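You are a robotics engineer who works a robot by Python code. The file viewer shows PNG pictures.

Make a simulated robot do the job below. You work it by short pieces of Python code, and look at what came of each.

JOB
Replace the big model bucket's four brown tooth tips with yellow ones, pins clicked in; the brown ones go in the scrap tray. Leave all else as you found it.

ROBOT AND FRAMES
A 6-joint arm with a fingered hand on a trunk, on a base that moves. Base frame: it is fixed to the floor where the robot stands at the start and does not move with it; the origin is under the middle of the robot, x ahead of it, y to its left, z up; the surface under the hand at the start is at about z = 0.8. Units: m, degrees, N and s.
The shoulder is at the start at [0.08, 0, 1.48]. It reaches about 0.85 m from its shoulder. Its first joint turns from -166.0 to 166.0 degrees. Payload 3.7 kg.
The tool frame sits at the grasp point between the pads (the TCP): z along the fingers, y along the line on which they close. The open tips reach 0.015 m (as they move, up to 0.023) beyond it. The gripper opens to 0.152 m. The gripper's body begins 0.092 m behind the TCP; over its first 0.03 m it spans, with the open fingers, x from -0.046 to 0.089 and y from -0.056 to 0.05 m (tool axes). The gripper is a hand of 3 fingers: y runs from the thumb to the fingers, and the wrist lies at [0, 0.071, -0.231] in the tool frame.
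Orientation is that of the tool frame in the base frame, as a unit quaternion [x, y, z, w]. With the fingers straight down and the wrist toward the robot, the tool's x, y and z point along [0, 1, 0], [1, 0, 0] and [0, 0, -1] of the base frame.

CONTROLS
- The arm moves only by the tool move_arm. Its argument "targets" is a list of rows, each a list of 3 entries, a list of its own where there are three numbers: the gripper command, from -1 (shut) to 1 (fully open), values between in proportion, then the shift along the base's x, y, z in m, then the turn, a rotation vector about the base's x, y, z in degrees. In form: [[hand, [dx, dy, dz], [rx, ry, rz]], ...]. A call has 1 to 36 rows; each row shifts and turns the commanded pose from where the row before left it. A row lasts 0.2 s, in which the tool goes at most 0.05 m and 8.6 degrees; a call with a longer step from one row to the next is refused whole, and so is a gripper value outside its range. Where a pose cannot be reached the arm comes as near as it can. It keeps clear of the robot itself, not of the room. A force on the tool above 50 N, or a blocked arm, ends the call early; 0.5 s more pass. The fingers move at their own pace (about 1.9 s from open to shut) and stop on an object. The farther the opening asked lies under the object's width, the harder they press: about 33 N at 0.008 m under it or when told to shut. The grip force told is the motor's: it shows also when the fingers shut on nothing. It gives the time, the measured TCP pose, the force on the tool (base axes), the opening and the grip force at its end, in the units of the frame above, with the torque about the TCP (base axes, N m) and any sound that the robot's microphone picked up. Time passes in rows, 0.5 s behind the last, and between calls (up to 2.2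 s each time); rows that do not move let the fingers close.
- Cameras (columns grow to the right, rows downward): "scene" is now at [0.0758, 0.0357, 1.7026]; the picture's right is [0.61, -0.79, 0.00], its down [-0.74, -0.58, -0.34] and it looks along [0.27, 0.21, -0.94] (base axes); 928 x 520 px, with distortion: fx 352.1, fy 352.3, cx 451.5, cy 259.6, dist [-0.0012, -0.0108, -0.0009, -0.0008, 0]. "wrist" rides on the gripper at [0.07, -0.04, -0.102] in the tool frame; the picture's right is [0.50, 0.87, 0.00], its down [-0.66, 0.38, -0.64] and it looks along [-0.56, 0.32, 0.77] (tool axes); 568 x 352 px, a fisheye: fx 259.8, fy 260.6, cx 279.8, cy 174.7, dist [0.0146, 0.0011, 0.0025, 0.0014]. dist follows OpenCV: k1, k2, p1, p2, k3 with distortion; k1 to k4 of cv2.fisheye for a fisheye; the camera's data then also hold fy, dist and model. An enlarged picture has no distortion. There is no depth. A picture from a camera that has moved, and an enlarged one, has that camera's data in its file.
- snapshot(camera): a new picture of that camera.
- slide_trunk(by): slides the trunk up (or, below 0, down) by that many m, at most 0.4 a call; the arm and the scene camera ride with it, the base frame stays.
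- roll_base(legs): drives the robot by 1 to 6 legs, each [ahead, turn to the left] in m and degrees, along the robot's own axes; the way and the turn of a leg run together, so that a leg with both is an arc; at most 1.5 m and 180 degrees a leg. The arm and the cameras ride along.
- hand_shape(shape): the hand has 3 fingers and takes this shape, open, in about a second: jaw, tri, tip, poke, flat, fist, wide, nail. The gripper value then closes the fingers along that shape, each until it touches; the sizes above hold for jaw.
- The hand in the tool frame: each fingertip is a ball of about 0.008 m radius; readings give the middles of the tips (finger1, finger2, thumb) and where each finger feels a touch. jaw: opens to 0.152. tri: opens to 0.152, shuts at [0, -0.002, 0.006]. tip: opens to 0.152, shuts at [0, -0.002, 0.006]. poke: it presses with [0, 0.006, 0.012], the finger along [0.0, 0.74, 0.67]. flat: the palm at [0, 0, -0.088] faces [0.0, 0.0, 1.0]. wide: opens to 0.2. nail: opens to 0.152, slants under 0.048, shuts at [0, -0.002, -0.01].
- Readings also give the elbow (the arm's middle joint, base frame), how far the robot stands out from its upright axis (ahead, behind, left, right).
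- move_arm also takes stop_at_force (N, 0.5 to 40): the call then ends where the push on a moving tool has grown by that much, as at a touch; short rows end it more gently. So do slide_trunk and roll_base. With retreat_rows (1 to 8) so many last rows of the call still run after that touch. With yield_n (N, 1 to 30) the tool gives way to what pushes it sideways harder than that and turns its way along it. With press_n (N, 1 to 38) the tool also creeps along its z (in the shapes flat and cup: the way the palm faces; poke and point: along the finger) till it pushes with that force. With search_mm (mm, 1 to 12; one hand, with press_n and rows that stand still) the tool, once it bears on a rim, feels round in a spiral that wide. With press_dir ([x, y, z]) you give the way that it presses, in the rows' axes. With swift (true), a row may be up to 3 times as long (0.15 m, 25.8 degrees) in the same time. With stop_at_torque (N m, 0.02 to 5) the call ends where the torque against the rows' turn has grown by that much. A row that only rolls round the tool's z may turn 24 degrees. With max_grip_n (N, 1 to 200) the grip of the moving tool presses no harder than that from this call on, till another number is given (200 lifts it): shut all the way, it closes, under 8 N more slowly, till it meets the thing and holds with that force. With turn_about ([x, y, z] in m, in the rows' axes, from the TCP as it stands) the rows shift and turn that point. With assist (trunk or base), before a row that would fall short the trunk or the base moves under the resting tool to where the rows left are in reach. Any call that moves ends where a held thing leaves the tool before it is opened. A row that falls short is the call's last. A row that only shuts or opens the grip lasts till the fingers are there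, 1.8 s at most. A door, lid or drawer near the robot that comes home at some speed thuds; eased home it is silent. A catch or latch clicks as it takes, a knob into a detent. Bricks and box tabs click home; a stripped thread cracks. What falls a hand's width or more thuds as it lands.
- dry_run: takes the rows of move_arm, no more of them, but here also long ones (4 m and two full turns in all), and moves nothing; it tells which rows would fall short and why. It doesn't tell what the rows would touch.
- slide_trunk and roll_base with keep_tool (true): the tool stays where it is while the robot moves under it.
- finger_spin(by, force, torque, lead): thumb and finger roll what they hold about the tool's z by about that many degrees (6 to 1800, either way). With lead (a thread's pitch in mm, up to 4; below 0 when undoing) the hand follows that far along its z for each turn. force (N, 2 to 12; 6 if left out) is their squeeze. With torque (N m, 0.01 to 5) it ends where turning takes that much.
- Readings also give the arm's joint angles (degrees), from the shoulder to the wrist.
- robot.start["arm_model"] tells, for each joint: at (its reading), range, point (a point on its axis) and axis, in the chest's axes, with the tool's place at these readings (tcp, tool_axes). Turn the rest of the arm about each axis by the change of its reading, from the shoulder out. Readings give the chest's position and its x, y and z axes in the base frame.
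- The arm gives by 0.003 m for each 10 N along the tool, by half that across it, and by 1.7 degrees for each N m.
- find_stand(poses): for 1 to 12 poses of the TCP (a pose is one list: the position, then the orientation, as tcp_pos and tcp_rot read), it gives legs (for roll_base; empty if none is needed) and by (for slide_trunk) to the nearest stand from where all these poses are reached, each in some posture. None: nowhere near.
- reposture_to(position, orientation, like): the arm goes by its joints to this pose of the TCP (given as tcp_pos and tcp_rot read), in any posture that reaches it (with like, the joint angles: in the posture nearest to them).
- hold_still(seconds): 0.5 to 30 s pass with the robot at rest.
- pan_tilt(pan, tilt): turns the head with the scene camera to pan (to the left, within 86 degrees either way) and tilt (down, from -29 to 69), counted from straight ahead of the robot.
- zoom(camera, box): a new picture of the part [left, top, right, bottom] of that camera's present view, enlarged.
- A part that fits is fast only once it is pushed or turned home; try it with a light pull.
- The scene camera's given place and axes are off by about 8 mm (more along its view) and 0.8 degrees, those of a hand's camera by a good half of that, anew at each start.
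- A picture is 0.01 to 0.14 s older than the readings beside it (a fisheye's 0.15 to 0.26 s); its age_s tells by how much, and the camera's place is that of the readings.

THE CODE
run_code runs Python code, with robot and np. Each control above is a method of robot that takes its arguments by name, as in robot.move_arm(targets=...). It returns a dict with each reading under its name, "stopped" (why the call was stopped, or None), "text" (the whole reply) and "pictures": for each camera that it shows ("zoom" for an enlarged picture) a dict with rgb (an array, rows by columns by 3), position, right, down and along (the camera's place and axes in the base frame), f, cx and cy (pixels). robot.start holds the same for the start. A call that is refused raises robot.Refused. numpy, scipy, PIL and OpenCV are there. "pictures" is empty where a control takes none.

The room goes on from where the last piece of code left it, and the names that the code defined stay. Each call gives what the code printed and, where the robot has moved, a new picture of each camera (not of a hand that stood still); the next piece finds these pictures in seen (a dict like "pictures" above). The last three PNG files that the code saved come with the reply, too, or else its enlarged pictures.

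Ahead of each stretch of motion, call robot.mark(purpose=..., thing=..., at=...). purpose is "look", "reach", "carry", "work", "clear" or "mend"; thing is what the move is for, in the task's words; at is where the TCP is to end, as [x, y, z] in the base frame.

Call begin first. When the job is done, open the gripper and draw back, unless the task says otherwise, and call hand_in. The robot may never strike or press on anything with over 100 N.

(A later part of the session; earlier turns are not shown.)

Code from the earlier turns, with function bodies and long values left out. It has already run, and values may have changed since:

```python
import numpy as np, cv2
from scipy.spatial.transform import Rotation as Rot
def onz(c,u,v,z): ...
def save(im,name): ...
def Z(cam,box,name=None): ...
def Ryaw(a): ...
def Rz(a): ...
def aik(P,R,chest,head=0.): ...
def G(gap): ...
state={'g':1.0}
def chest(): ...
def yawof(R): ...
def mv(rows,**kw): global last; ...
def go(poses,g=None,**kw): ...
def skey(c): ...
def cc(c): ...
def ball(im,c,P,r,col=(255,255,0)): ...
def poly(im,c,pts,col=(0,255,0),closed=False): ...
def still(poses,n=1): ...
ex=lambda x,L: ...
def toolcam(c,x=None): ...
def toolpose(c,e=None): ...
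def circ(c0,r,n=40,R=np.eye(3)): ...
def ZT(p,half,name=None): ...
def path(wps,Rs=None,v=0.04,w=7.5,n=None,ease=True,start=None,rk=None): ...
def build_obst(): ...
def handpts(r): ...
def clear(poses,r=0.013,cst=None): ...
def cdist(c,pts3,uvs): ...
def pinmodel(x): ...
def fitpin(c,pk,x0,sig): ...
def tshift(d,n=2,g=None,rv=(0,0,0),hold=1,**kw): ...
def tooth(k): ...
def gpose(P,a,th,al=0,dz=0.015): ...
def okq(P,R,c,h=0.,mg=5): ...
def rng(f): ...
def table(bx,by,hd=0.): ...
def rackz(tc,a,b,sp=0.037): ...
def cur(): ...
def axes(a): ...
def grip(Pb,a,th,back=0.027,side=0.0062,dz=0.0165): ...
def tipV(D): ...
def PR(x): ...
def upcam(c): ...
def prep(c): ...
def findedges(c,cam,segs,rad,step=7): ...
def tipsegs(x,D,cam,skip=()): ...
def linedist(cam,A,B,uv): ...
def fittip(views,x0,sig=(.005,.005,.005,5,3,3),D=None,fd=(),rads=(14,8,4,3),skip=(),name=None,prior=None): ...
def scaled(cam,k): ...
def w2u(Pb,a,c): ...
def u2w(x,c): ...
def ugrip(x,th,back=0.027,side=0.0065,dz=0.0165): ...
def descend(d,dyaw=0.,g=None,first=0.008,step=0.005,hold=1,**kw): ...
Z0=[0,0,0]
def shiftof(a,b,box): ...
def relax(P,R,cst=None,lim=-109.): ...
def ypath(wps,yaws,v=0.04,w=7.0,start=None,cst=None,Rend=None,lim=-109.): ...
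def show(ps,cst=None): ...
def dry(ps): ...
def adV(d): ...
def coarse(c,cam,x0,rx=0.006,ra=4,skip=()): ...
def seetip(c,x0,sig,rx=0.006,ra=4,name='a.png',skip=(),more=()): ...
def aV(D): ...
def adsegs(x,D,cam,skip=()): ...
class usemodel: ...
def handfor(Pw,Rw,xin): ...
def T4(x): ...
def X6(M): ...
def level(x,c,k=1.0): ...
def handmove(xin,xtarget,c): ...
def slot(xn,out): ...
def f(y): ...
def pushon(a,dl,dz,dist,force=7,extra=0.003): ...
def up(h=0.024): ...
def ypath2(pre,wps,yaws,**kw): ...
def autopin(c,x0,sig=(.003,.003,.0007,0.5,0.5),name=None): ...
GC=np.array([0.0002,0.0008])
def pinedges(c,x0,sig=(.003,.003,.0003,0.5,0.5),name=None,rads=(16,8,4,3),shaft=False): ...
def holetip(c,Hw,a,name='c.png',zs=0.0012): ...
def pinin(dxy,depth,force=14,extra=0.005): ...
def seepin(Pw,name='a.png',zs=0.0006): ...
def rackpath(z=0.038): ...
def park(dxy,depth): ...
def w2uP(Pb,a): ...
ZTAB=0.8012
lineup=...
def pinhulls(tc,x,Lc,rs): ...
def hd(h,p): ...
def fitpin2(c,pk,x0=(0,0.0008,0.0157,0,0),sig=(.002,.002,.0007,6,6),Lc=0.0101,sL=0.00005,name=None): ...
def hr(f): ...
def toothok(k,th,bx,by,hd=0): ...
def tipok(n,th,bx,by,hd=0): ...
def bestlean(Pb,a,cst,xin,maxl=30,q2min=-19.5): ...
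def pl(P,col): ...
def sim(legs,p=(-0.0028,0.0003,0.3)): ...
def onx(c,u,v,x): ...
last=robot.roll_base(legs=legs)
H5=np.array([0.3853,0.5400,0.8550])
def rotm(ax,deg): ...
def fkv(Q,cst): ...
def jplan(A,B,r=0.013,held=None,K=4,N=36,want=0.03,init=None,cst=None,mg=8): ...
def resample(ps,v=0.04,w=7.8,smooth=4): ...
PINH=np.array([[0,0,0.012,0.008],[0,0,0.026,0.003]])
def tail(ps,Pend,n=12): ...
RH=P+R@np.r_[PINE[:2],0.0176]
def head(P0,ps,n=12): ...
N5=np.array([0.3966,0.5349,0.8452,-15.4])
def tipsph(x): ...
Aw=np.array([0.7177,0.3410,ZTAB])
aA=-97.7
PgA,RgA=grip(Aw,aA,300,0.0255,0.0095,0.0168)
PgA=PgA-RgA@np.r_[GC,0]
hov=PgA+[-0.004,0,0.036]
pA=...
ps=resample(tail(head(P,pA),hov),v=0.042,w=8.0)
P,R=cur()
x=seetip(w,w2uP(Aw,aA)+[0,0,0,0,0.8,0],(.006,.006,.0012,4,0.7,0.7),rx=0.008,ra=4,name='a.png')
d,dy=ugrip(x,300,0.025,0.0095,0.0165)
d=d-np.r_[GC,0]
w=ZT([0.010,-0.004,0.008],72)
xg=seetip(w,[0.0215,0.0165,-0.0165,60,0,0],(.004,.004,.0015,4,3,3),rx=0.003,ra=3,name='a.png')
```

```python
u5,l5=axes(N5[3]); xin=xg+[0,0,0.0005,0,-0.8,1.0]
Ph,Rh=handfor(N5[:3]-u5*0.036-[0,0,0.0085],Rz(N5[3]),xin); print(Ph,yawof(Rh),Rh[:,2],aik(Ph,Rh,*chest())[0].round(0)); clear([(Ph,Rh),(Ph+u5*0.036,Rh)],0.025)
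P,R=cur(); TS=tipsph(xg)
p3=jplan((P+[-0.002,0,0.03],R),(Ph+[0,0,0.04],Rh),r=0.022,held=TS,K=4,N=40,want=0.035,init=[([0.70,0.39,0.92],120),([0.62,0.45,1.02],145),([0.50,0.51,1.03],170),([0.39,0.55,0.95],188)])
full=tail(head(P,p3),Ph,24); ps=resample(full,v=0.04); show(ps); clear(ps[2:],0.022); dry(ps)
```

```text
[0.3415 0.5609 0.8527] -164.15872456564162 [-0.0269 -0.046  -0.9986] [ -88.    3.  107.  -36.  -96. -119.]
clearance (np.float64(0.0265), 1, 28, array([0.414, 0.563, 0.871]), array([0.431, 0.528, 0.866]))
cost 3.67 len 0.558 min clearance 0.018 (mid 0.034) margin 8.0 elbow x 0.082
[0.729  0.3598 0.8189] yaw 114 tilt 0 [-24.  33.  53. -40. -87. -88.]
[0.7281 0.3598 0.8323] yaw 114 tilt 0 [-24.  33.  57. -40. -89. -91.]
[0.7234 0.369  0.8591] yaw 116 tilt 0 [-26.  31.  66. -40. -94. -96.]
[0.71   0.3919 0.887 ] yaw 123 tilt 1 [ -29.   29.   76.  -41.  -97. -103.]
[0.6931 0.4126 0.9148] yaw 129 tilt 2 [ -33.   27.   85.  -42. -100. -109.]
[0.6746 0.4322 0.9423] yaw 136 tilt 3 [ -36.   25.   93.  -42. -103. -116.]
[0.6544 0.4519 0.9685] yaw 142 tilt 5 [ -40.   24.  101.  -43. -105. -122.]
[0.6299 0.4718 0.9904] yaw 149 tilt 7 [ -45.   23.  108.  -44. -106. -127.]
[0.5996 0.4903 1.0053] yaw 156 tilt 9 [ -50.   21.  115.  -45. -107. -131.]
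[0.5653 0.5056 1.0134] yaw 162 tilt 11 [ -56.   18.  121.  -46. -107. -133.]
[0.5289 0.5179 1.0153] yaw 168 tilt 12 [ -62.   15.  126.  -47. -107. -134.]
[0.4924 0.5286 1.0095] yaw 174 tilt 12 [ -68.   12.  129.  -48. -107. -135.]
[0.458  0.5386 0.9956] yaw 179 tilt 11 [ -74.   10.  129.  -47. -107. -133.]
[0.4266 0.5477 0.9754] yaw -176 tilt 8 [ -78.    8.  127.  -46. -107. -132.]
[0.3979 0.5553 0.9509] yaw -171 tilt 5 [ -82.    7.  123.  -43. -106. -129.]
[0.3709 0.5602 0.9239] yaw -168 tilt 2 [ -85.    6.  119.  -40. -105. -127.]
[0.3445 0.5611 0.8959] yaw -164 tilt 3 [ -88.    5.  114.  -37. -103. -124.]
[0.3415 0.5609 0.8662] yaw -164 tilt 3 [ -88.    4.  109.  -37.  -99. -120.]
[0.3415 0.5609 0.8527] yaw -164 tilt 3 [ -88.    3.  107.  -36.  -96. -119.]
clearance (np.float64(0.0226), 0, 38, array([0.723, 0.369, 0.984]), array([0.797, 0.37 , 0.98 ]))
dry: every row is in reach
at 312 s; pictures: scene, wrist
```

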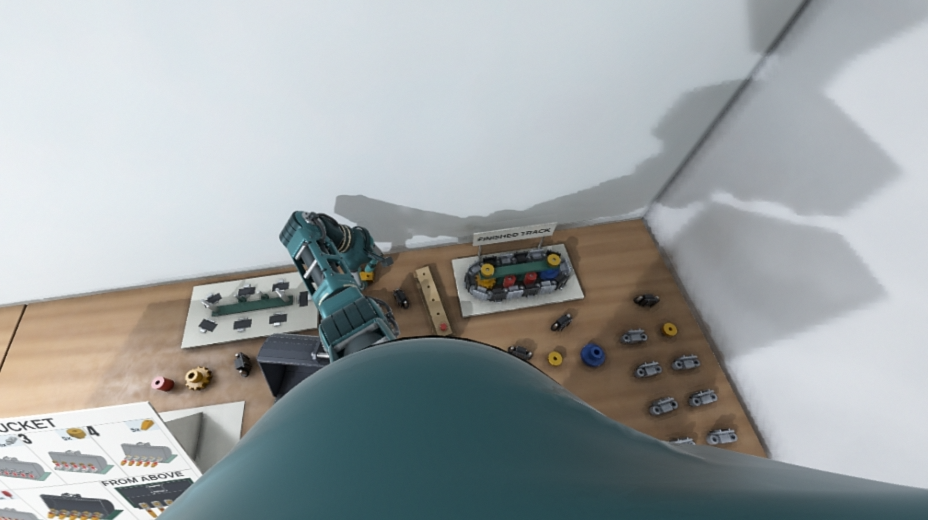

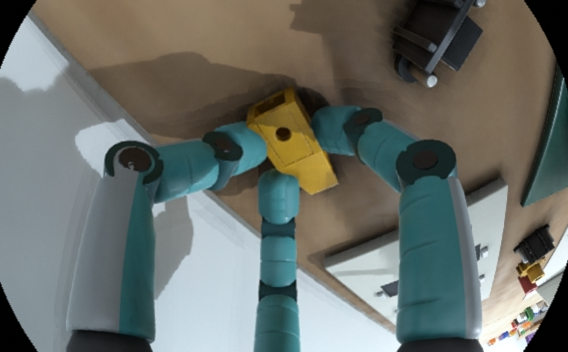

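```python
ps2=ps[:-2]+[(Ph+[0,0,dz],Rh) for dz in (0.022,0.009,0.002,0.0)]
robot.mark(purpose='carry',thing='yellow tip for tooth 5',at=[float(v) for v in Ph+u5*0.036])
go(still(ps2,2))
xg,xn,rel,wn=lineup(xin,N5)
```

```text
t 316.9 P [0.3425, 0.5612, 0.8527] yaw -164.09 z [-0.026 -0.041 -0.999] F [0.5, 0.0, -0.8] T [0.01, 0.03, -0.01] gap 0.0275 ff 17.7 stop: None
   tips [[0.0225, 0.0136, 0.0072], [-0.0124, 0.0076, 0.0031], [-0.0002, -0.0145, 0.0029]] q [-87.9, 3.0, 0.0, 107.0, -36.3, -95.6, -118.5] chest [0.1818, 0.2428, 1.3669]
   > mean force: [0.06, 0.1, -0.56]
   > touch: [[0.0185, 0.0102, 0.0072], [-0.0078, 0.0096, 0.0073], [0.004, -0.0117, 0.0037]]
   > joints allow a turn about the tool's z of: [30.0, -50.0]
tip mm [ 20.83  15.78 -16.59] yaw,pitch,roll [58.07 -1.63 -0.31] sd [0.1  0.07 0.19] [0.09 0.14 0.19] n 247 rms 0.48 {}
tip mm [40.15 46.8  -6.65] yaw,pitch,roll [59.3  -0.55  2.71] sd [0.05 0.04 0.15] [0.15 0.33 0.22] n 236 rms 0.57 {}
nose world [  0.3975   0.5351   0.8458 -14.8184   0.1383   0.0018] 
tip in nose frame [-36.63   0.32  -9.61] [-1.18 -1.13 -3.02]
at 317 s; pictures: scene, wrist, a.png, b.png
```

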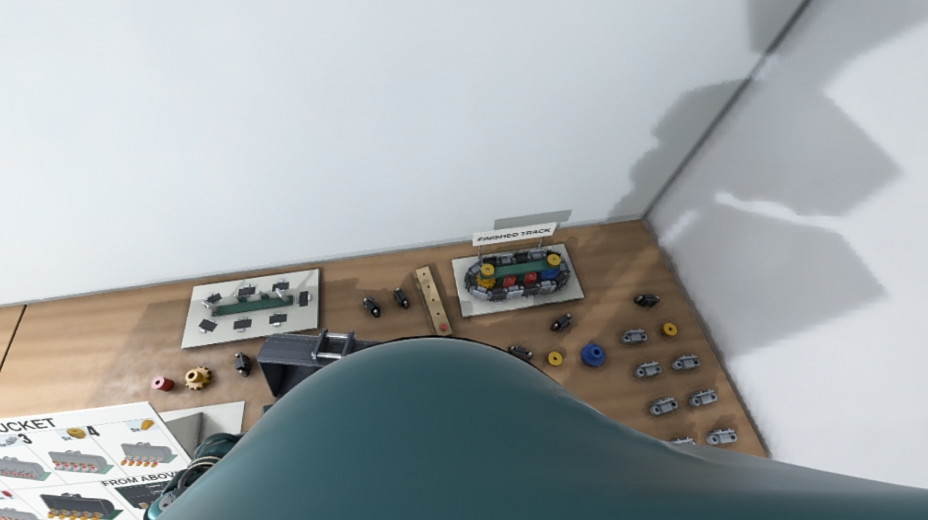

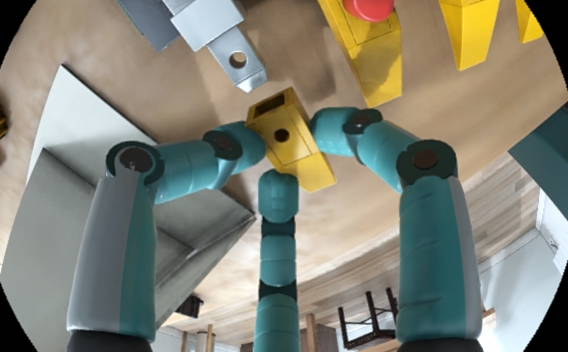

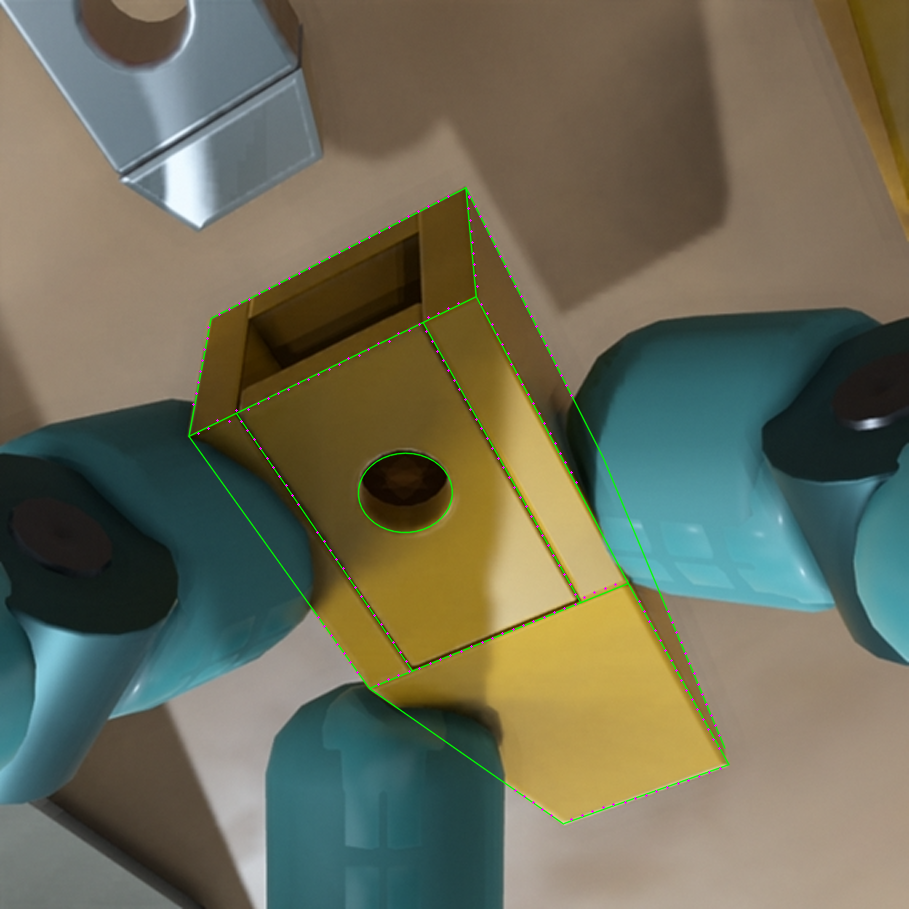

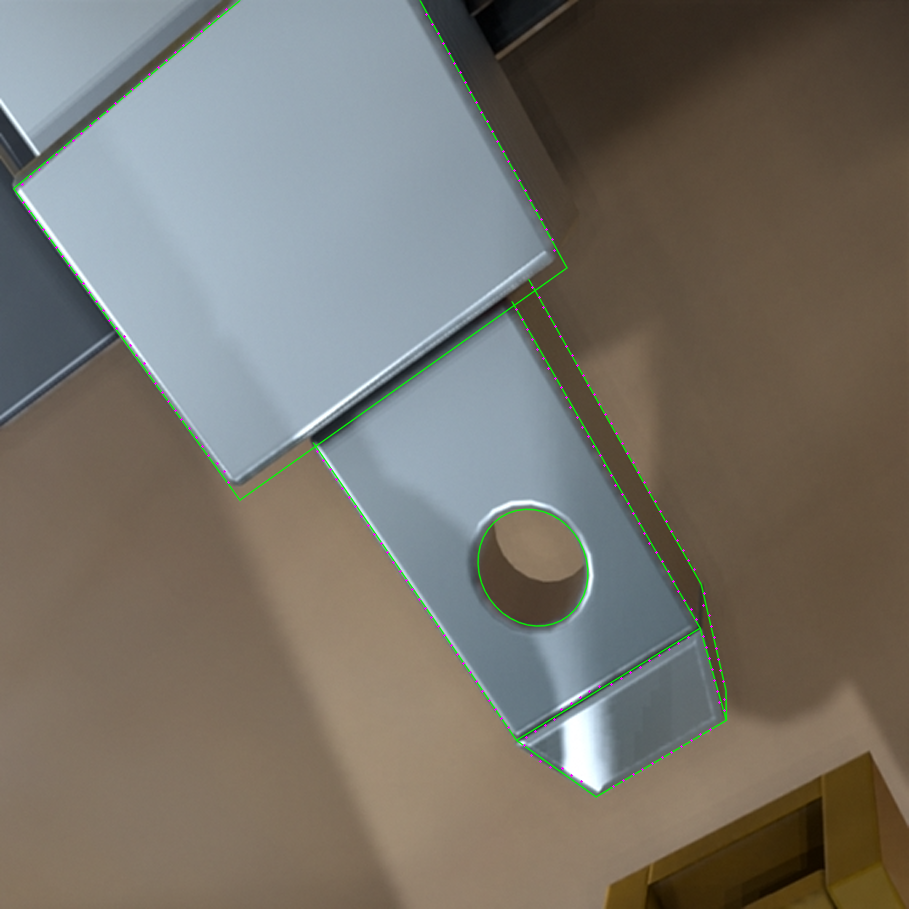

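```python
xt=X6(T4(xn)@T4(np.array([-0.0305,0.0001,-0.0089,-0.4,-0.3,-0.2])))
D,rv=handmove(xg,xt,wn); print(D*1000,rv)
mv([[-1,list(map(float,D/2)),list(map(float,rv/2))]]*2+[[-1,Z0,Z0]]*2); xg,xn,rel,wn=lineup(xg,np.array([0.3975,0.5351,0.8458,-15.0]))
```

```text
[ 5.662  -2.9302  1.5269] [2.9452 0.0439 0.8043]
t 318.2 P [0.348, 0.5575, 0.8541] yaw -163.06 z [-0.028  0.006 -1.   ] F [0.4, -0.3, -0.8] T [-0.01, 0.01, 0.01] gap 0.0275 ff 18.2 stop: None
   tips [[0.0223, 0.0127, 0.0065], [-0.0124, 0.0076, 0.0031], [-0.0002, -0.0145, 0.0029]] q [-86.4, 0.6, 0.0, 110.0, -35.1, -92.8, -119.0] chest [0.1818, 0.2426, 1.3669]
   > mean force: [-0.02, -0.11, -0.38]
   > touch: [[0.0185, 0.0095, 0.0069], [-0.0077, 0.0108, 0.0072], [0.0042, -0.0129, 0.0032]]
   > joints allow a turn about the tool's z of: [30.0, -50.0]
tip mm [ 20.88  15.82 -16.53] yaw,pitch,roll [58.01 -1.88 -0.34] sd [0.11 0.08 0.2 ] [0.09 0.13 0.19] n 250 rms 0.48 {}
tip mm [36.3  41.65 -6.82] yaw,pitch,roll [58.43 -1.16  0.29] sd [0.07 0.04 0.19] [0.14 0.3  0.25] n 225 rms 0.58 {}
nose world [  0.3979   0.5342   0.8447 -14.7436   0.473    0.164 ] 
tip in nose frame [-30.27  -0.44  -9.09] [-0.41 -0.72 -0.64]
at 318 s; pictures: scene, wrist, a.png, b.png
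```

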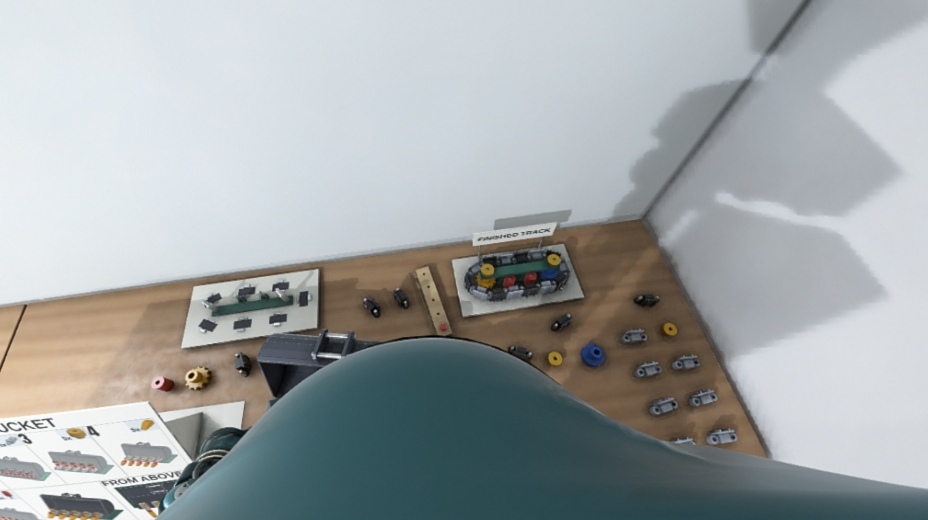

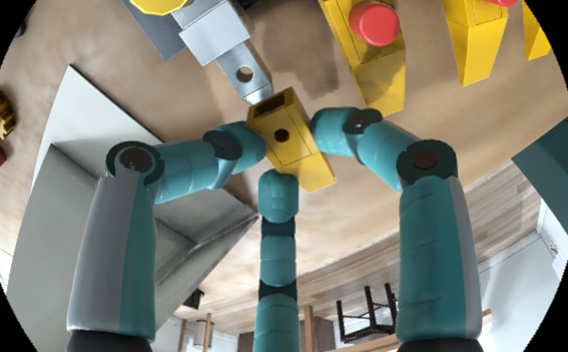

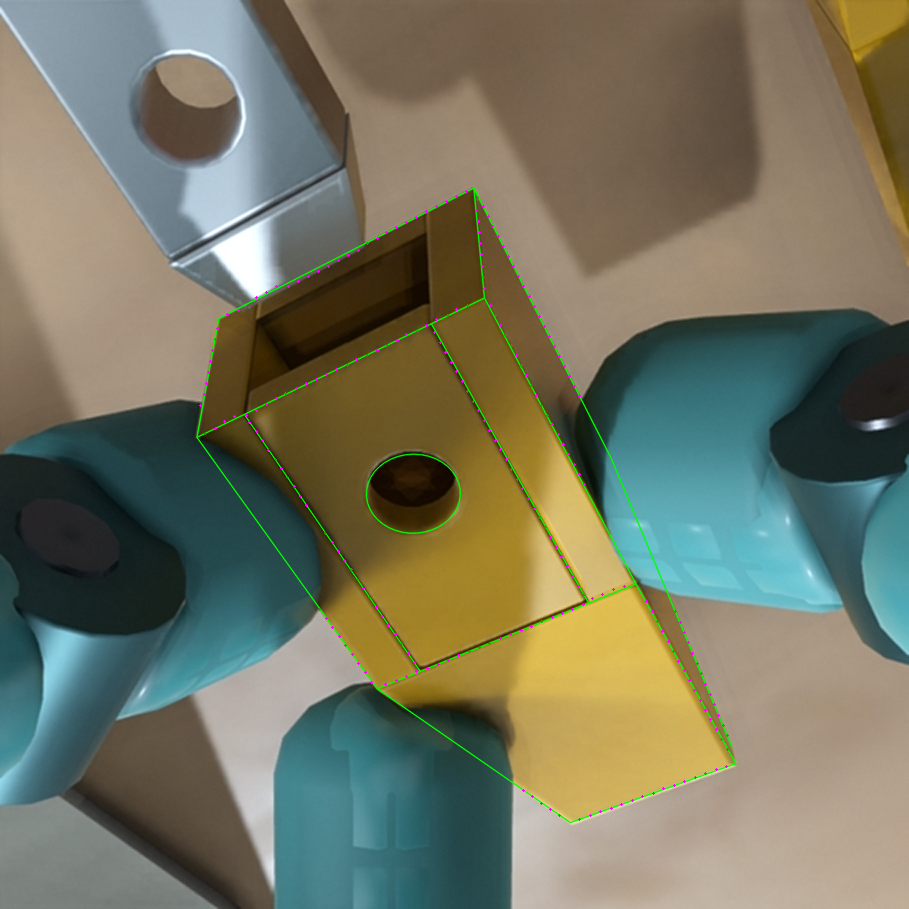

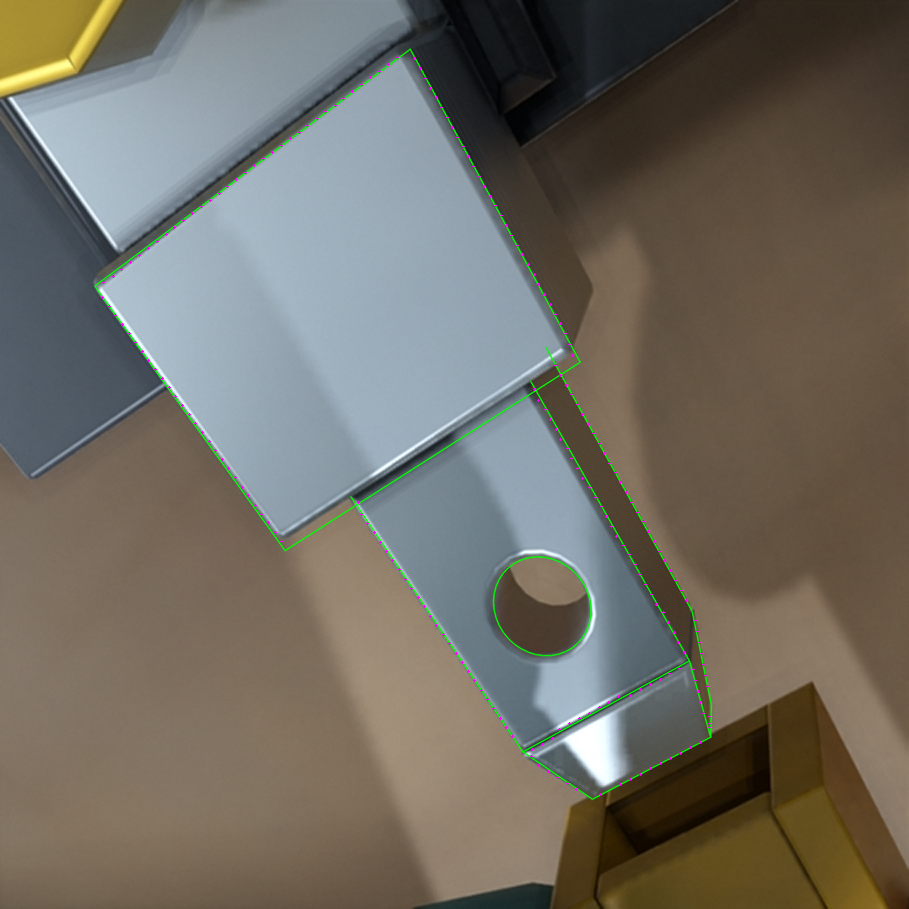

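```python
robot.mark(purpose='work',thing='yellow tip for tooth 5',at=[0.377,0.550,0.854])
pushon(-15.2,0.0005,0.0001,0.0303,force=7,extra=0.004)
w=ZT([0.014,-0.008,0.004],60,'a.png')
```

```text
t 320.9 P [0.3787, 0.5497, 0.8524] yaw -163.15 z [-0.032  0.007 -0.999] F [-5.8, 0.7, 0.7] T [-0.04, 0.06, -0.06] gap 0.028 ff 17.8 stop: None
   tips [[0.0223, 0.0127, 0.0065], [-0.0147, 0.0084, 0.0029], [-0.0002, -0.0145, 0.0029]] q [-80.0, 0.1, 0.0, 110.7, -32.8, -89.5, -124.0] chest [0.18, 0.2439, 1.3671]
   > touch: [[0.0185, 0.01, 0.0051], [-0.0091, 0.0102, 0.0064], [0.0038, -0.0117, 0.0028]]
   > joints allow a turn about the tool's z of: [40.0, -40.0]
at 321 s; pictures: scene, wrist, a.png
```

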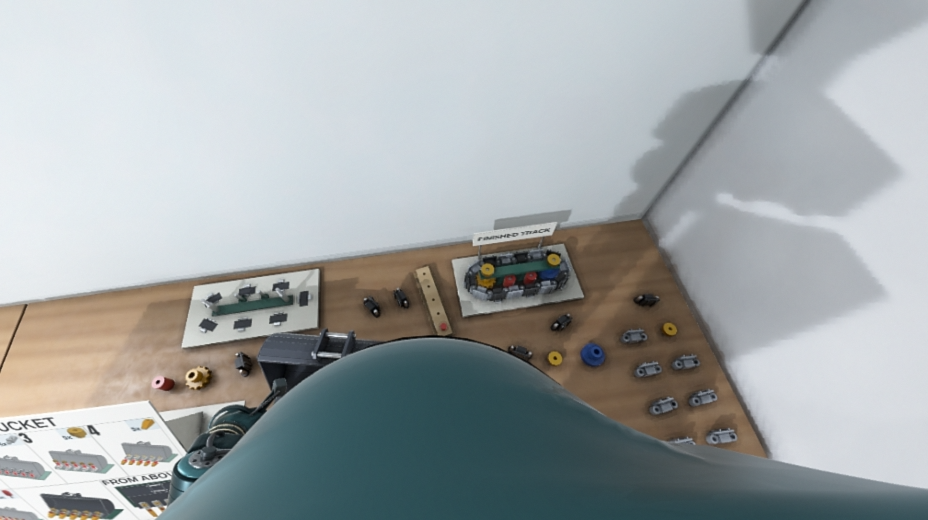

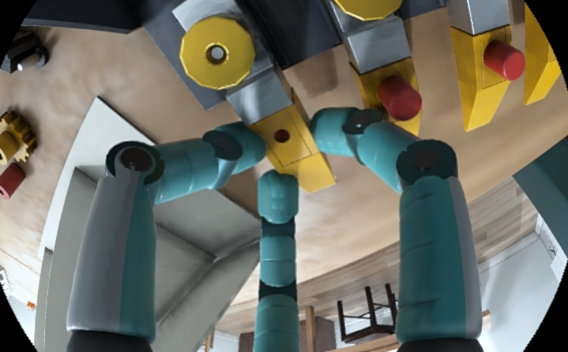

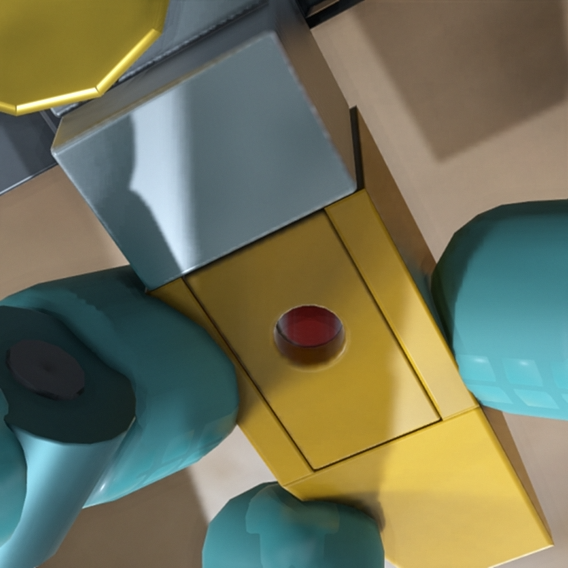

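```python
P,R=cur(); Rr=Ryaw(135); hov=RH+[0,0,0.037]-Rr@np.r_[GC,0]
p4=jplan((P+[0,0,0.03],R),(hov+[0,0,0.012],Rr),r=0.028,init=[([0.41,0.51,0.99],185),([0.48,0.42,1.05],170),([0.55,0.28,1.03],150),([0.55,0.2,0.95],138)])
ps=resample(tail(head(P,p4),hov)); show(ps[:4]); clear(ps[3:],0.028)
if dry(ps):
    robot.mark(purpose='clear',thing='yellow tip for tooth 5',at=[0.378,0.55,0.884])
    mv([[G(0.036),Z0,Z0],[G(0.043),Z0,Z0],[G(0.043),list(map(float,-u5*0.003)),Z0]],max_grip_n=200)
    w=ZT([0.014,-0.008,0.004],60,'b.png')
    ps=still(ps,3); n=len(ps)-1
    robot.mark(purpose='reach',thing='pin of tooth 5',at=[float(v) for v in hov-[0,0,0.02]])
    go(ps,[G(0.043)]*4+[G(0.028)]*(n-4))
    x=seepin(RH,zs=0.0008)
```

```text
cost 3.88 len 0.603 min clearance 0.029 (mid 0.029) margin 8.0 elbow x 0.065
[0.3772 0.5502 0.8544] yaw -163 tilt 2 [ -80.    0.  111.  -33.  -90. -124.]
[0.3772 0.5502 0.8683] yaw -163 tilt 2 [ -80.    1.  113.  -33.  -92. -126.]
[0.3866 0.5494 0.8967] yaw -164 tilt 1 [ -80.    2.  118.  -35.  -97. -129.]
[0.4098 0.5445 0.9284] yaw -167 tilt 3 [ -78.    4.  122.  -38. -100. -132.]
clearance (np.float64(0.0295), 8, 0, array([0.561, 0.339, 1.015]), array([0.531, 0.353, 0.992]))
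dry: every row is in reach
t 323.3 P [0.3786, 0.5511, 0.8537] yaw -163.16 z [-0.03   0.007 -1.   ] F [-0.2, 1.8, -0.9] T [-0.04, 0.0, -0.03] gap 0.0439 ff 0.0 stop: None
   tips [[0.0272, 0.0162, 0.0061], [-0.0251, 0.0136, 0.0059], [0.0004, -0.0289, 0.0058]] q [-80.4, 0.2, 0.0, 110.5, -33.1, -89.7, -123.7] chest [0.181, 0.2428, 1.3681]
   > touch: [[0.0521, 0.0241, -0.0139], -, -]
   > joints allow a turn about the tool's z of: [40.0, -40.0]
t 327.6 P [0.5492, 0.1914, 0.8554] yaw 134.92 z [ 0.003 -0.001 -1.   ] F [-0.2, -0.6, 0.2] T [0.04, 0.01, -0.01] gap 0.0282 ff 0.1 stop: None
   tips [[0.0193, 0.0112, 0.0057], [-0.0198, 0.0108, 0.0061], [0.0003, -0.0225, 0.006]] q [-1.5, -9.3, 0.0, 120.3, -27.5, -81.2, -137.9] chest [0.1816, 0.2432, 1.3683]
   > mean force: [0.44, -0.22, -0.22]
   > joints allow a turn about the tool's z of: [50.0, -30.0]
pin base mm [-0.56 -1.05 36.59] tilt [-0.01 -0.03] n 193 rms 1.66
pin base mm [-0.93 -0.73 37.79] tilt [-0.23 -0.1 ] end [-0.95 -0.69 48.69] n 128 rms 0.40
expected [ 0.3414 -0.2089 36.5034]
at 328 s; pictures: scene, wrist, b.png, a.png
```

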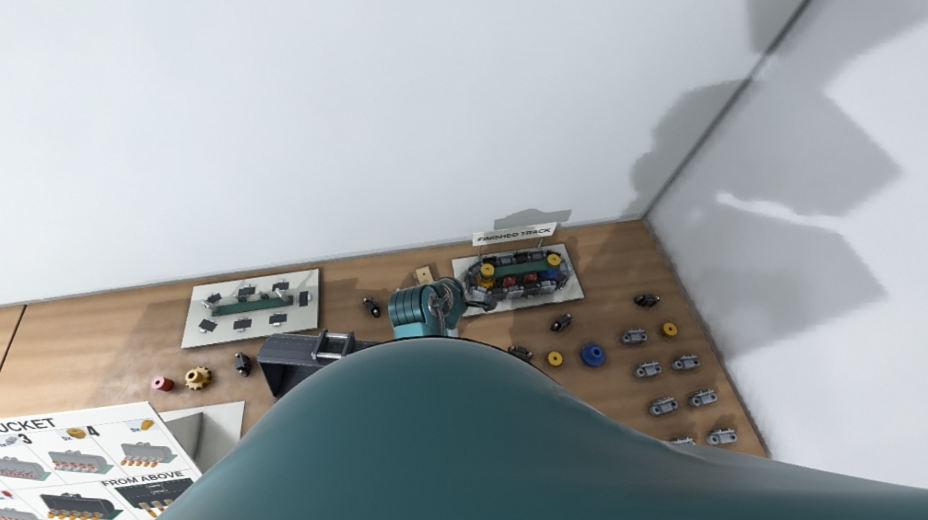

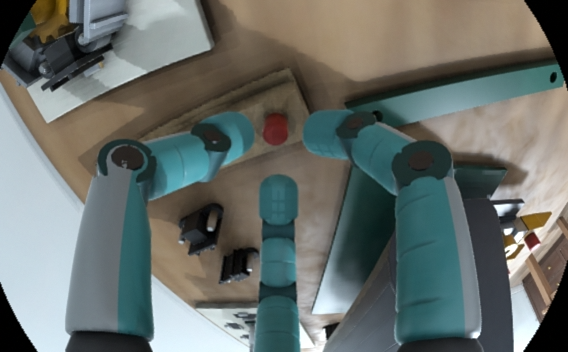

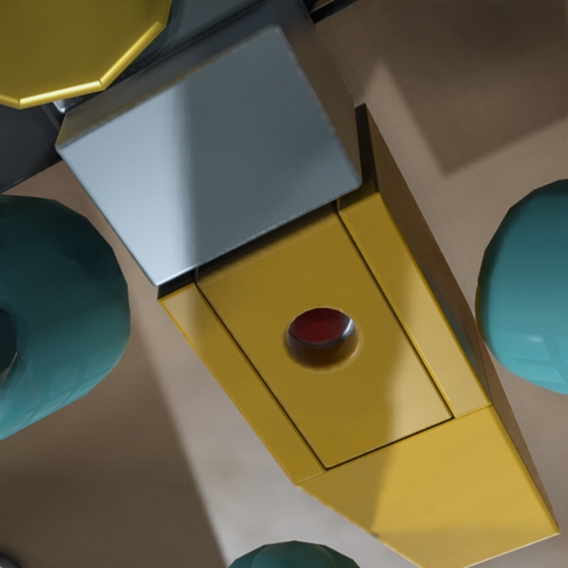

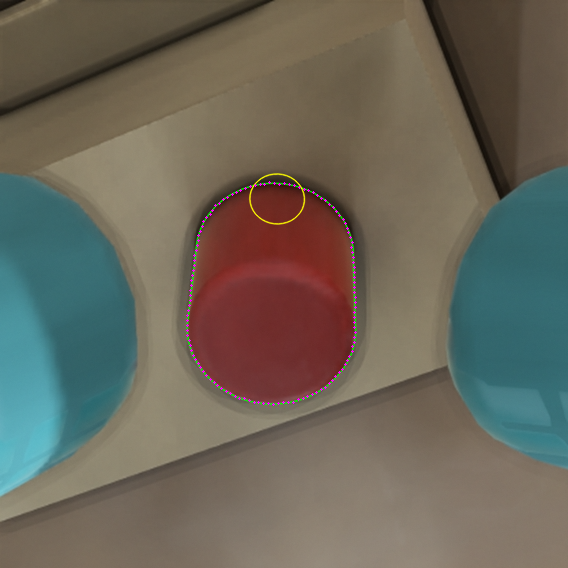

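```python
descend([x[0]-GC[0],x[1]-GC[1],x[2]-0.0179],g=G(0.025),stop_at_force=3,hold=2)
w=ZT([0,0.0008,0.010],42)
x0=autopin(w,[0.0002,0.0008,0.0178,0,0],sig=(.003,.003,.0004,0.3,0.3))
x,e=pinedges(w,x0,sig=(.003,.003,.0015,0.4,0.4),name='a.png'); print(cur())
```

```text
t 329.1 P [0.5498, 0.1914, 0.8349] yaw 135.03 z [ 0.005 -0.002 -1.   ] F [-0.7, -0.2, -0.6] T [0.04, -0.02, 0.04] gap 0.0252 ff 0.0 stop: None
   tips [[0.018, 0.01, 0.0066], [-0.018, 0.0103, 0.0058], [-0.0002, -0.0221, 0.006]] q [-1.5, -9.5, 0.0, 116.2, -27.9, -77.3, -135.9] chest [0.1817, 0.2434, 1.3684]
   > mean force: [0.28, 0.17, 0.38]
   > joints allow a turn about the tool's z of: [60.0, -30.0]
pin base mm [-0.11  1.83 18.95] tilt [-0.14 -0.1 ] n 222 rms 1.81
pin base mm [ 0.47  1.51 18.22] tilt [-0.28 -0.06] end [ 0.45  1.57 29.12] n 145 rms 0.44
(array([0.5491, 0.1913, 0.8369]), array([[-0.7082, -0.706 ,  0.0051],
       [-0.706 ,  0.7082, -0.0023],
       [-0.002 , -0.0052, -1.    ]]))
at 329 s; pictures: scene, wrist, a.png
```

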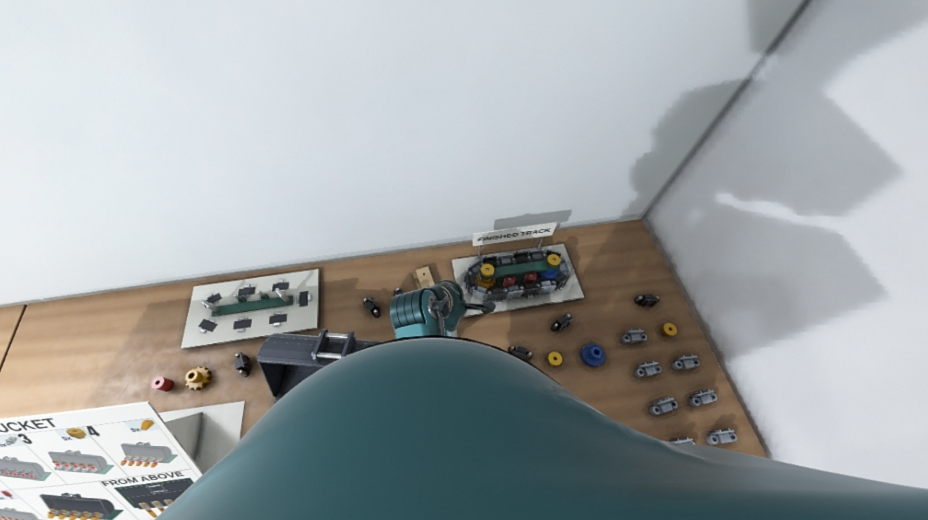

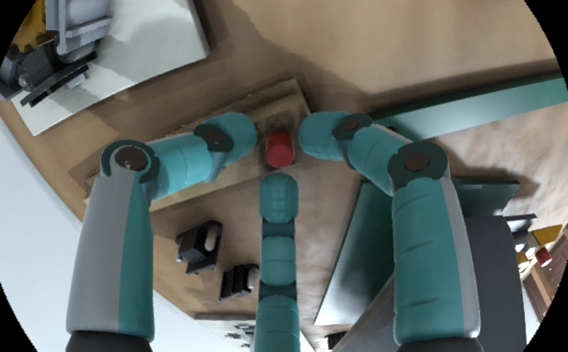

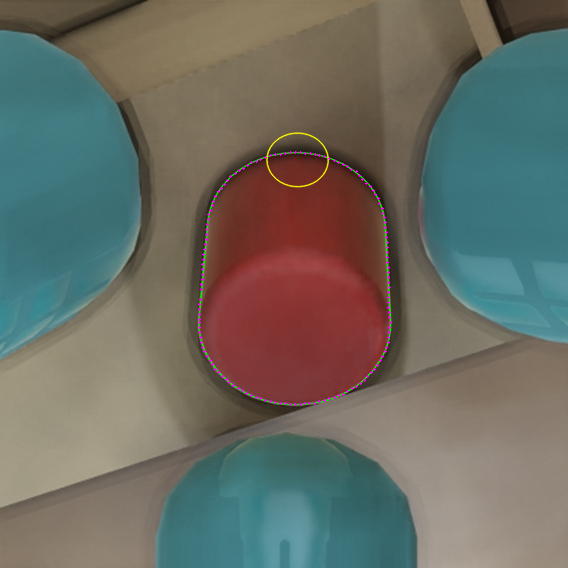

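```python
P,R=cur(); D=R@np.array([0.0005,0.0006,0.0007])
mv([[G(0.020),list(map(float,D)),Z0],[G(0.016),Z0,Z0],[G(0.012),Z0,Z0],[G(0.0085),Z0,Z0],[G(0.0085),Z0,Z0]],max_grip_n=21)
w=ZT([0,0.0003,0.016],48,'a.png')
```

```text
t 330.6 P [0.5507, 0.1906, 0.8361] yaw 134.92 z [ 0.005 -0.002 -1.   ] F [-1.0, -0.2, -0.2] T [0.01, 0.0, 0.0] gap 0.0187 ff 21.4 stop: None
   tips [[0.0098, 0.0064, 0.0037], [-0.0098, 0.0057, 0.004], [0.0001, -0.0128, 0.0037]] q [-1.5, -9.6, 0.0, 116.0, -28.0, -77.1, -135.7] chest [0.1816, 0.2434, 1.3684]
   > mean force: [-0.05, -0.2, -0.13]
   > touch: [[0.0057, 0.0029, 0.0039], [-0.006, 0.0034, 0.0026], [0.0, -0.0069, 0.0039]]
   > joints allow a turn about the tool's z of: [60.0, -30.0]
at 331 s; pictures: scene, wrist, a.png
```

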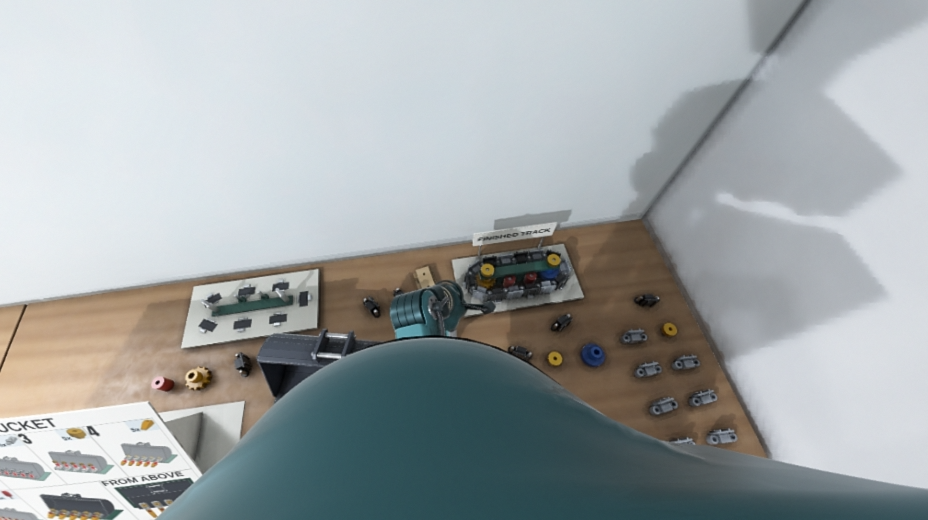

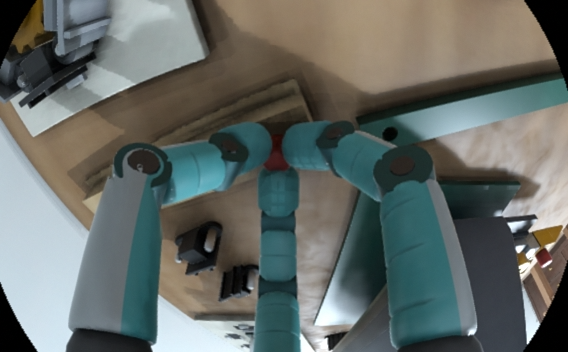

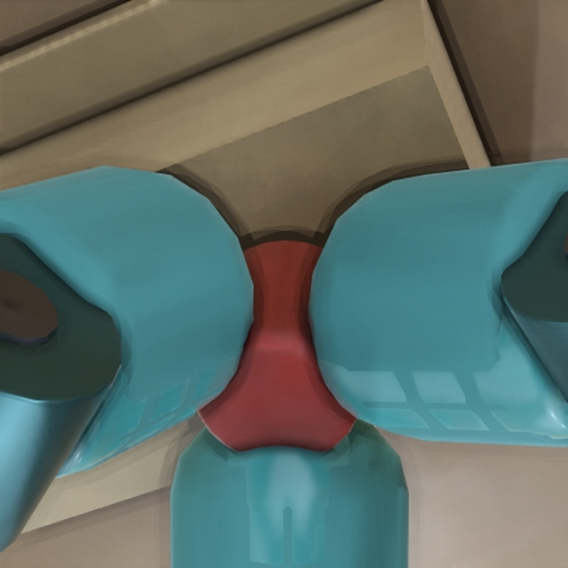

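```python
P,R=cur(); Rr=Ryaw(-168.); hov=H5+[0.0003,0,0.038]-Rr@np.array([-0.0003,0.0012,0])
p5=jplan((P+[0,0,0.024],R),(hov+[0,0,0.012],Rr),r=0.013,held=PINH,init=[([0.55,0.2,0.95],138),([0.55,0.28,1.03],150),([0.48,0.42,1.05],170),([0.41,0.51,0.99],185)])
ps=[(P,R),(P+[0,0,0.004],R),(P+[0,0,0.012],R)]+resample(tail(head(P+[0,0,0.012],p5),hov))[1:]; show(ps[:5]); clear(ps[4:],0.013)
if dry(ps):
    robot.mark(purpose='carry',thing='pin of tooth 5',at=[float(v) for v in hov-[0,0,0.023]])
    go(still(ps,3))
    w=ZT([0,0.0003,0.03],48,'b.png')
    w2=ZT([0,0.0008,0.04],75)
    h,xt=holetip(w2,H5,-15.5,name='c.png'); print(u2w(xt,w2),cur())
    def grid(w,u0=170,v0=220,name='a.png'):
        I=cv2.resize(w['rgb'][v0:v0+320,u0:u0+230].astype(np.float32),None,fx=3,fy=3,interpolation=cv2.INTER_CUBIC)
        I=np.clip((np.clip(I,0,255)/255)**0.7*255*1.1,0,255).astype(np.uint8); save(I,name)
    grid(w)
```

```text
cost 3.45 len 0.574 min clearance 0.029 (mid 0.029) margin 8.0 elbow x 0.061
[0.5497 0.1912 0.8363] yaw 135 tilt 0 [  -2.  -10.  116.  -28.  -77. -136.]
[0.5497 0.1912 0.8403] yaw 135 tilt 0 [  -2.  -10.  117.  -28.  -78. -136.]
[0.5497 0.1912 0.8483] yaw 135 tilt 0 [  -2.   -9.  119.  -28.  -79. -137.]
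[0.5502 0.1922 0.8615] yaw 135 tilt 0 [  -2.   -9.  121.  -28.  -82. -138.]
[0.5587 0.2116 0.8845] yaw 139 tilt 2 [  -6.   -8.  125.  -27.  -85. -140.]
clearance (np.float64(0.0284), 15, 36, array([0.443, 0.476, 1.001]), array([0.484, 0.444, 0.992]))
dry: every row is in reach
t 335.5 P [0.3881, 0.5393, 0.8931] yaw -168.23 z [-0.007 -0.002 -1.   ] F [-0.9, -0.2, 0.3] T [-0.02, -0.01, 0.0] gap 0.0179 ff 20.4 stop: None
   tips [[0.0098, 0.0064, 0.0037], [-0.0098, 0.0057, 0.004], [0.0001, -0.0128, 0.0037]] q [-79.7, 1.7, 0.0, 117.2, -36.3, -98.6, -125.8] chest [0.1817, 0.2434, 1.3683]
   > mean force: [-0.02, 0.28, -0.11]
   > touch: [[0.0048, 0.0021, 0.004], [-0.0059, 0.0024, 0.0033], [-0.0007, -0.0077, 0.0047]]
   > joints allow a turn about the tool's z of: [30.0, -40.0]
tip mm [  7.32   8.78 -55.67] yaw,pitch,roll [63.38 -1.21 -0.26] sd [0.25 0.23 0.62] [0.31 0.61 0.32] n 101 rms 0.32 {}
hole (tool) mm [ 1.83  1.98 37.76]
[  0.3977   0.5363   0.8375 -14.8888  -0.9358  -0.5896] (array([0.3872, 0.5408, 0.8936]), array([[ 0.2032, -0.9791, -0.0061],
       [-0.9791, -0.2032, -0.0043],
       [ 0.003 ,  0.0068, -1.    ]]))
at 335 s; pictures: scene, wrist, b.png, c.png, a.png
```

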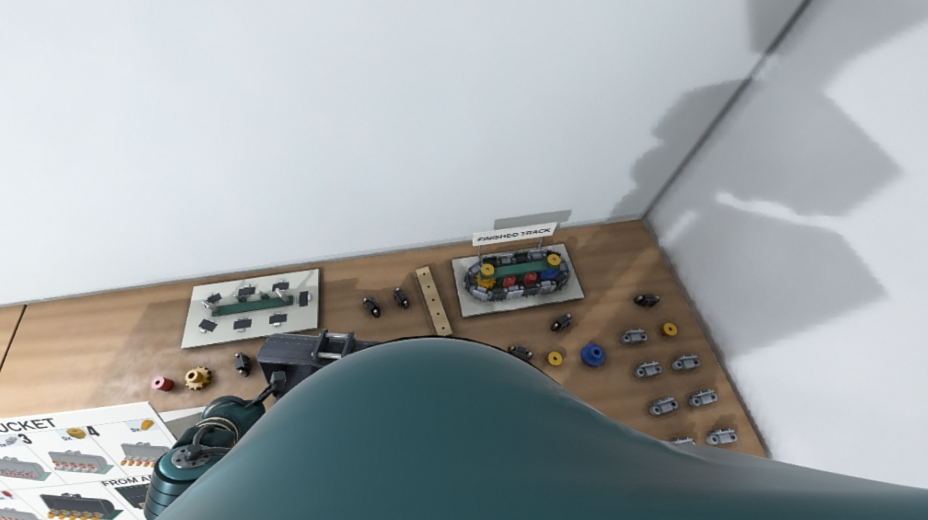

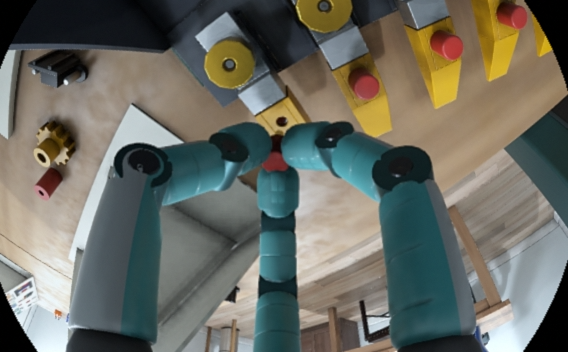

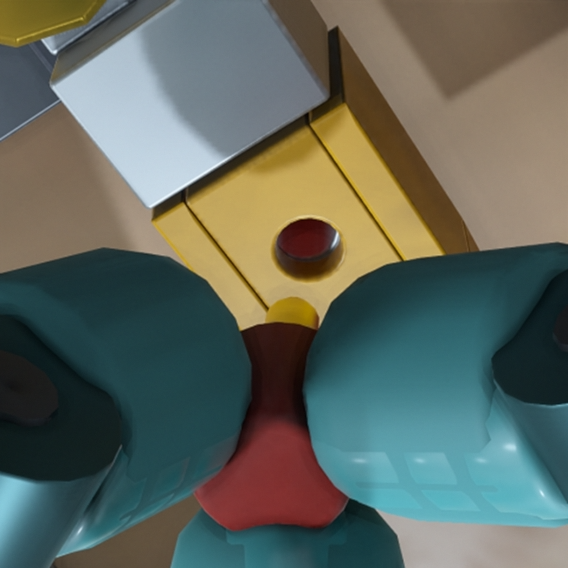

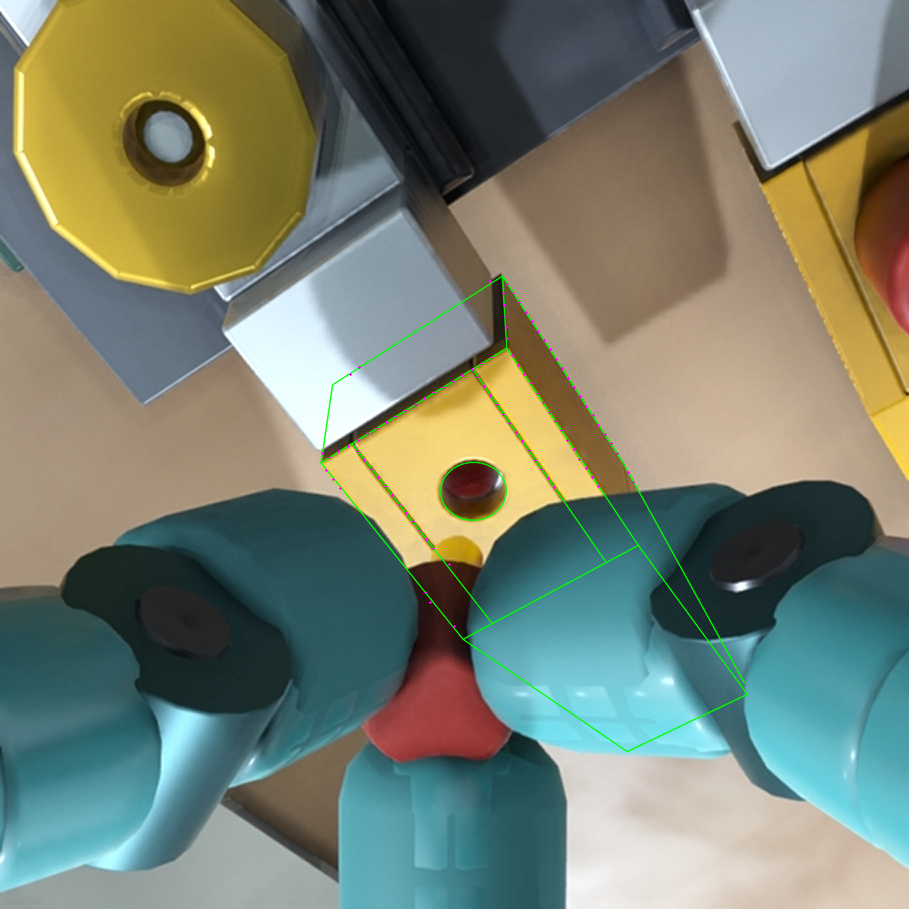

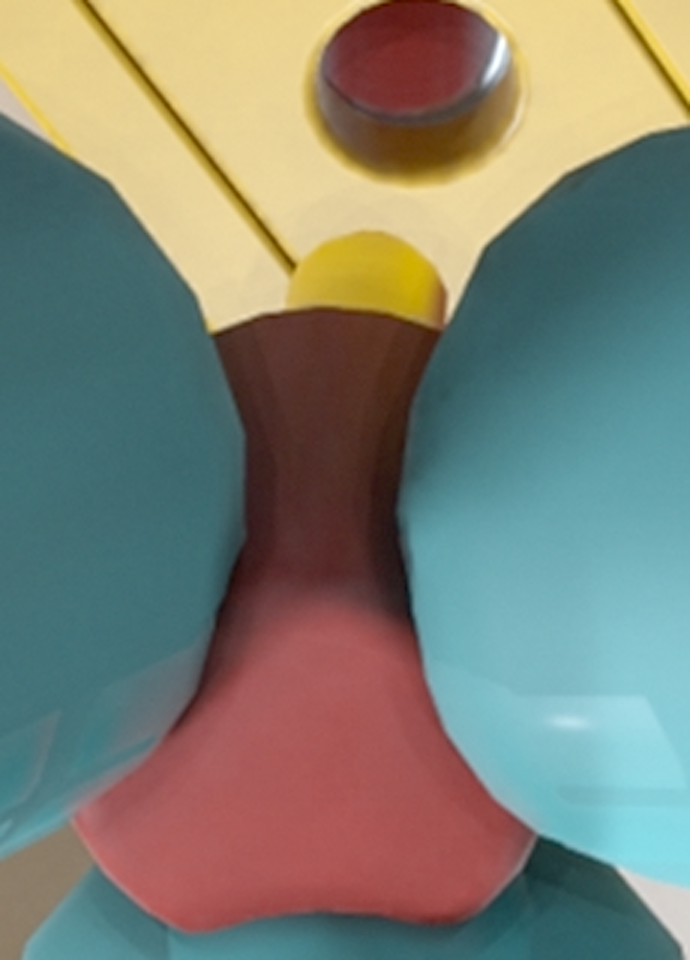

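```python
cv=lambda L:[(170+(x+0.5)/3-0.5,220+(y+0.5)/3-0.5) for x,y in L]
pk=dict(sh=cv([(287,308),(295,272),(325,244),(368,231),(410,243),(437,272),(447,320)]),bot=cv([(213,333),(265,315),(330,307),(390,313),(440,330)]),top=cv([(74,822),(105,870),(150,912),(465,922),(510,878),(535,840)]))
y,e,a=fitpin2(w,pk,name='b.png')
tc=toolcam(w); hh=onz(tc,308,248.5,0.0380); print(hh*1000)
P,R=cur(); aw=R@a; ax=np.cross(aw,[0,0,-1]); rv=ax/np.linalg.norm(ax)*np.degrees(np.arcsin(np.linalg.norm(ax)))*0.8
Rm=Rot.from_rotvec(rv,degrees=True).as_matrix()
tgt=R@hh+u5*0.0003+[0,0,0.0052]; D=tgt-Rm@(R@e); print(rv,D*1000)
if np.linalg.norm(rv)<7:
    g=state['g']; mv([[g,list(map(float,D/2)),list(map(float,rv/2))]]*2+[[g,Z0,Z0]]*2)
    w=ZT([0,0.0003,0.026],40,'a.png')
```

```text
base [-1.02  0.95 15.73] tilt [-2.2   4.48] +- [0.38 0.59] Lc,r [10.1   2.64] end [-0.23  1.34 25.79] rms 0.26
[ 1.9118  1.9043 38.    ]
[ 4.0629 -1.2679  0.    ] [-0.4724 -4.1713 -7.027 ]
t 336.8 P [0.3878, 0.5359, 0.8855] yaw -168.20 z [ 0.017  0.066 -0.998] F [-0.3, -0.3, 0.4] T [0.01, 0.0, 0.01] gap 0.0183 ff 20.9 stop: None
   tips [[0.0098, 0.0064, 0.0037], [-0.0098, 0.0057, 0.004], [0.0001, -0.0128, 0.0037]] q [-80.1, -2.2, 0.0, 119.5, -36.5, -94.0, -122.3] chest [0.1816, 0.2432, 1.3684]
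   > mean force: [0.29, -0.05, 0.3]
   > touch: [[0.0049, 0.0022, 0.0041], [-0.0063, 0.0029, 0.0025], [-0.0006, -0.0086, 0.0038]]
   > joints allow a turn about the tool's z of: [30.0, -40.0]
at 337 s; pictures: scene, wrist, b.png, a.png
```

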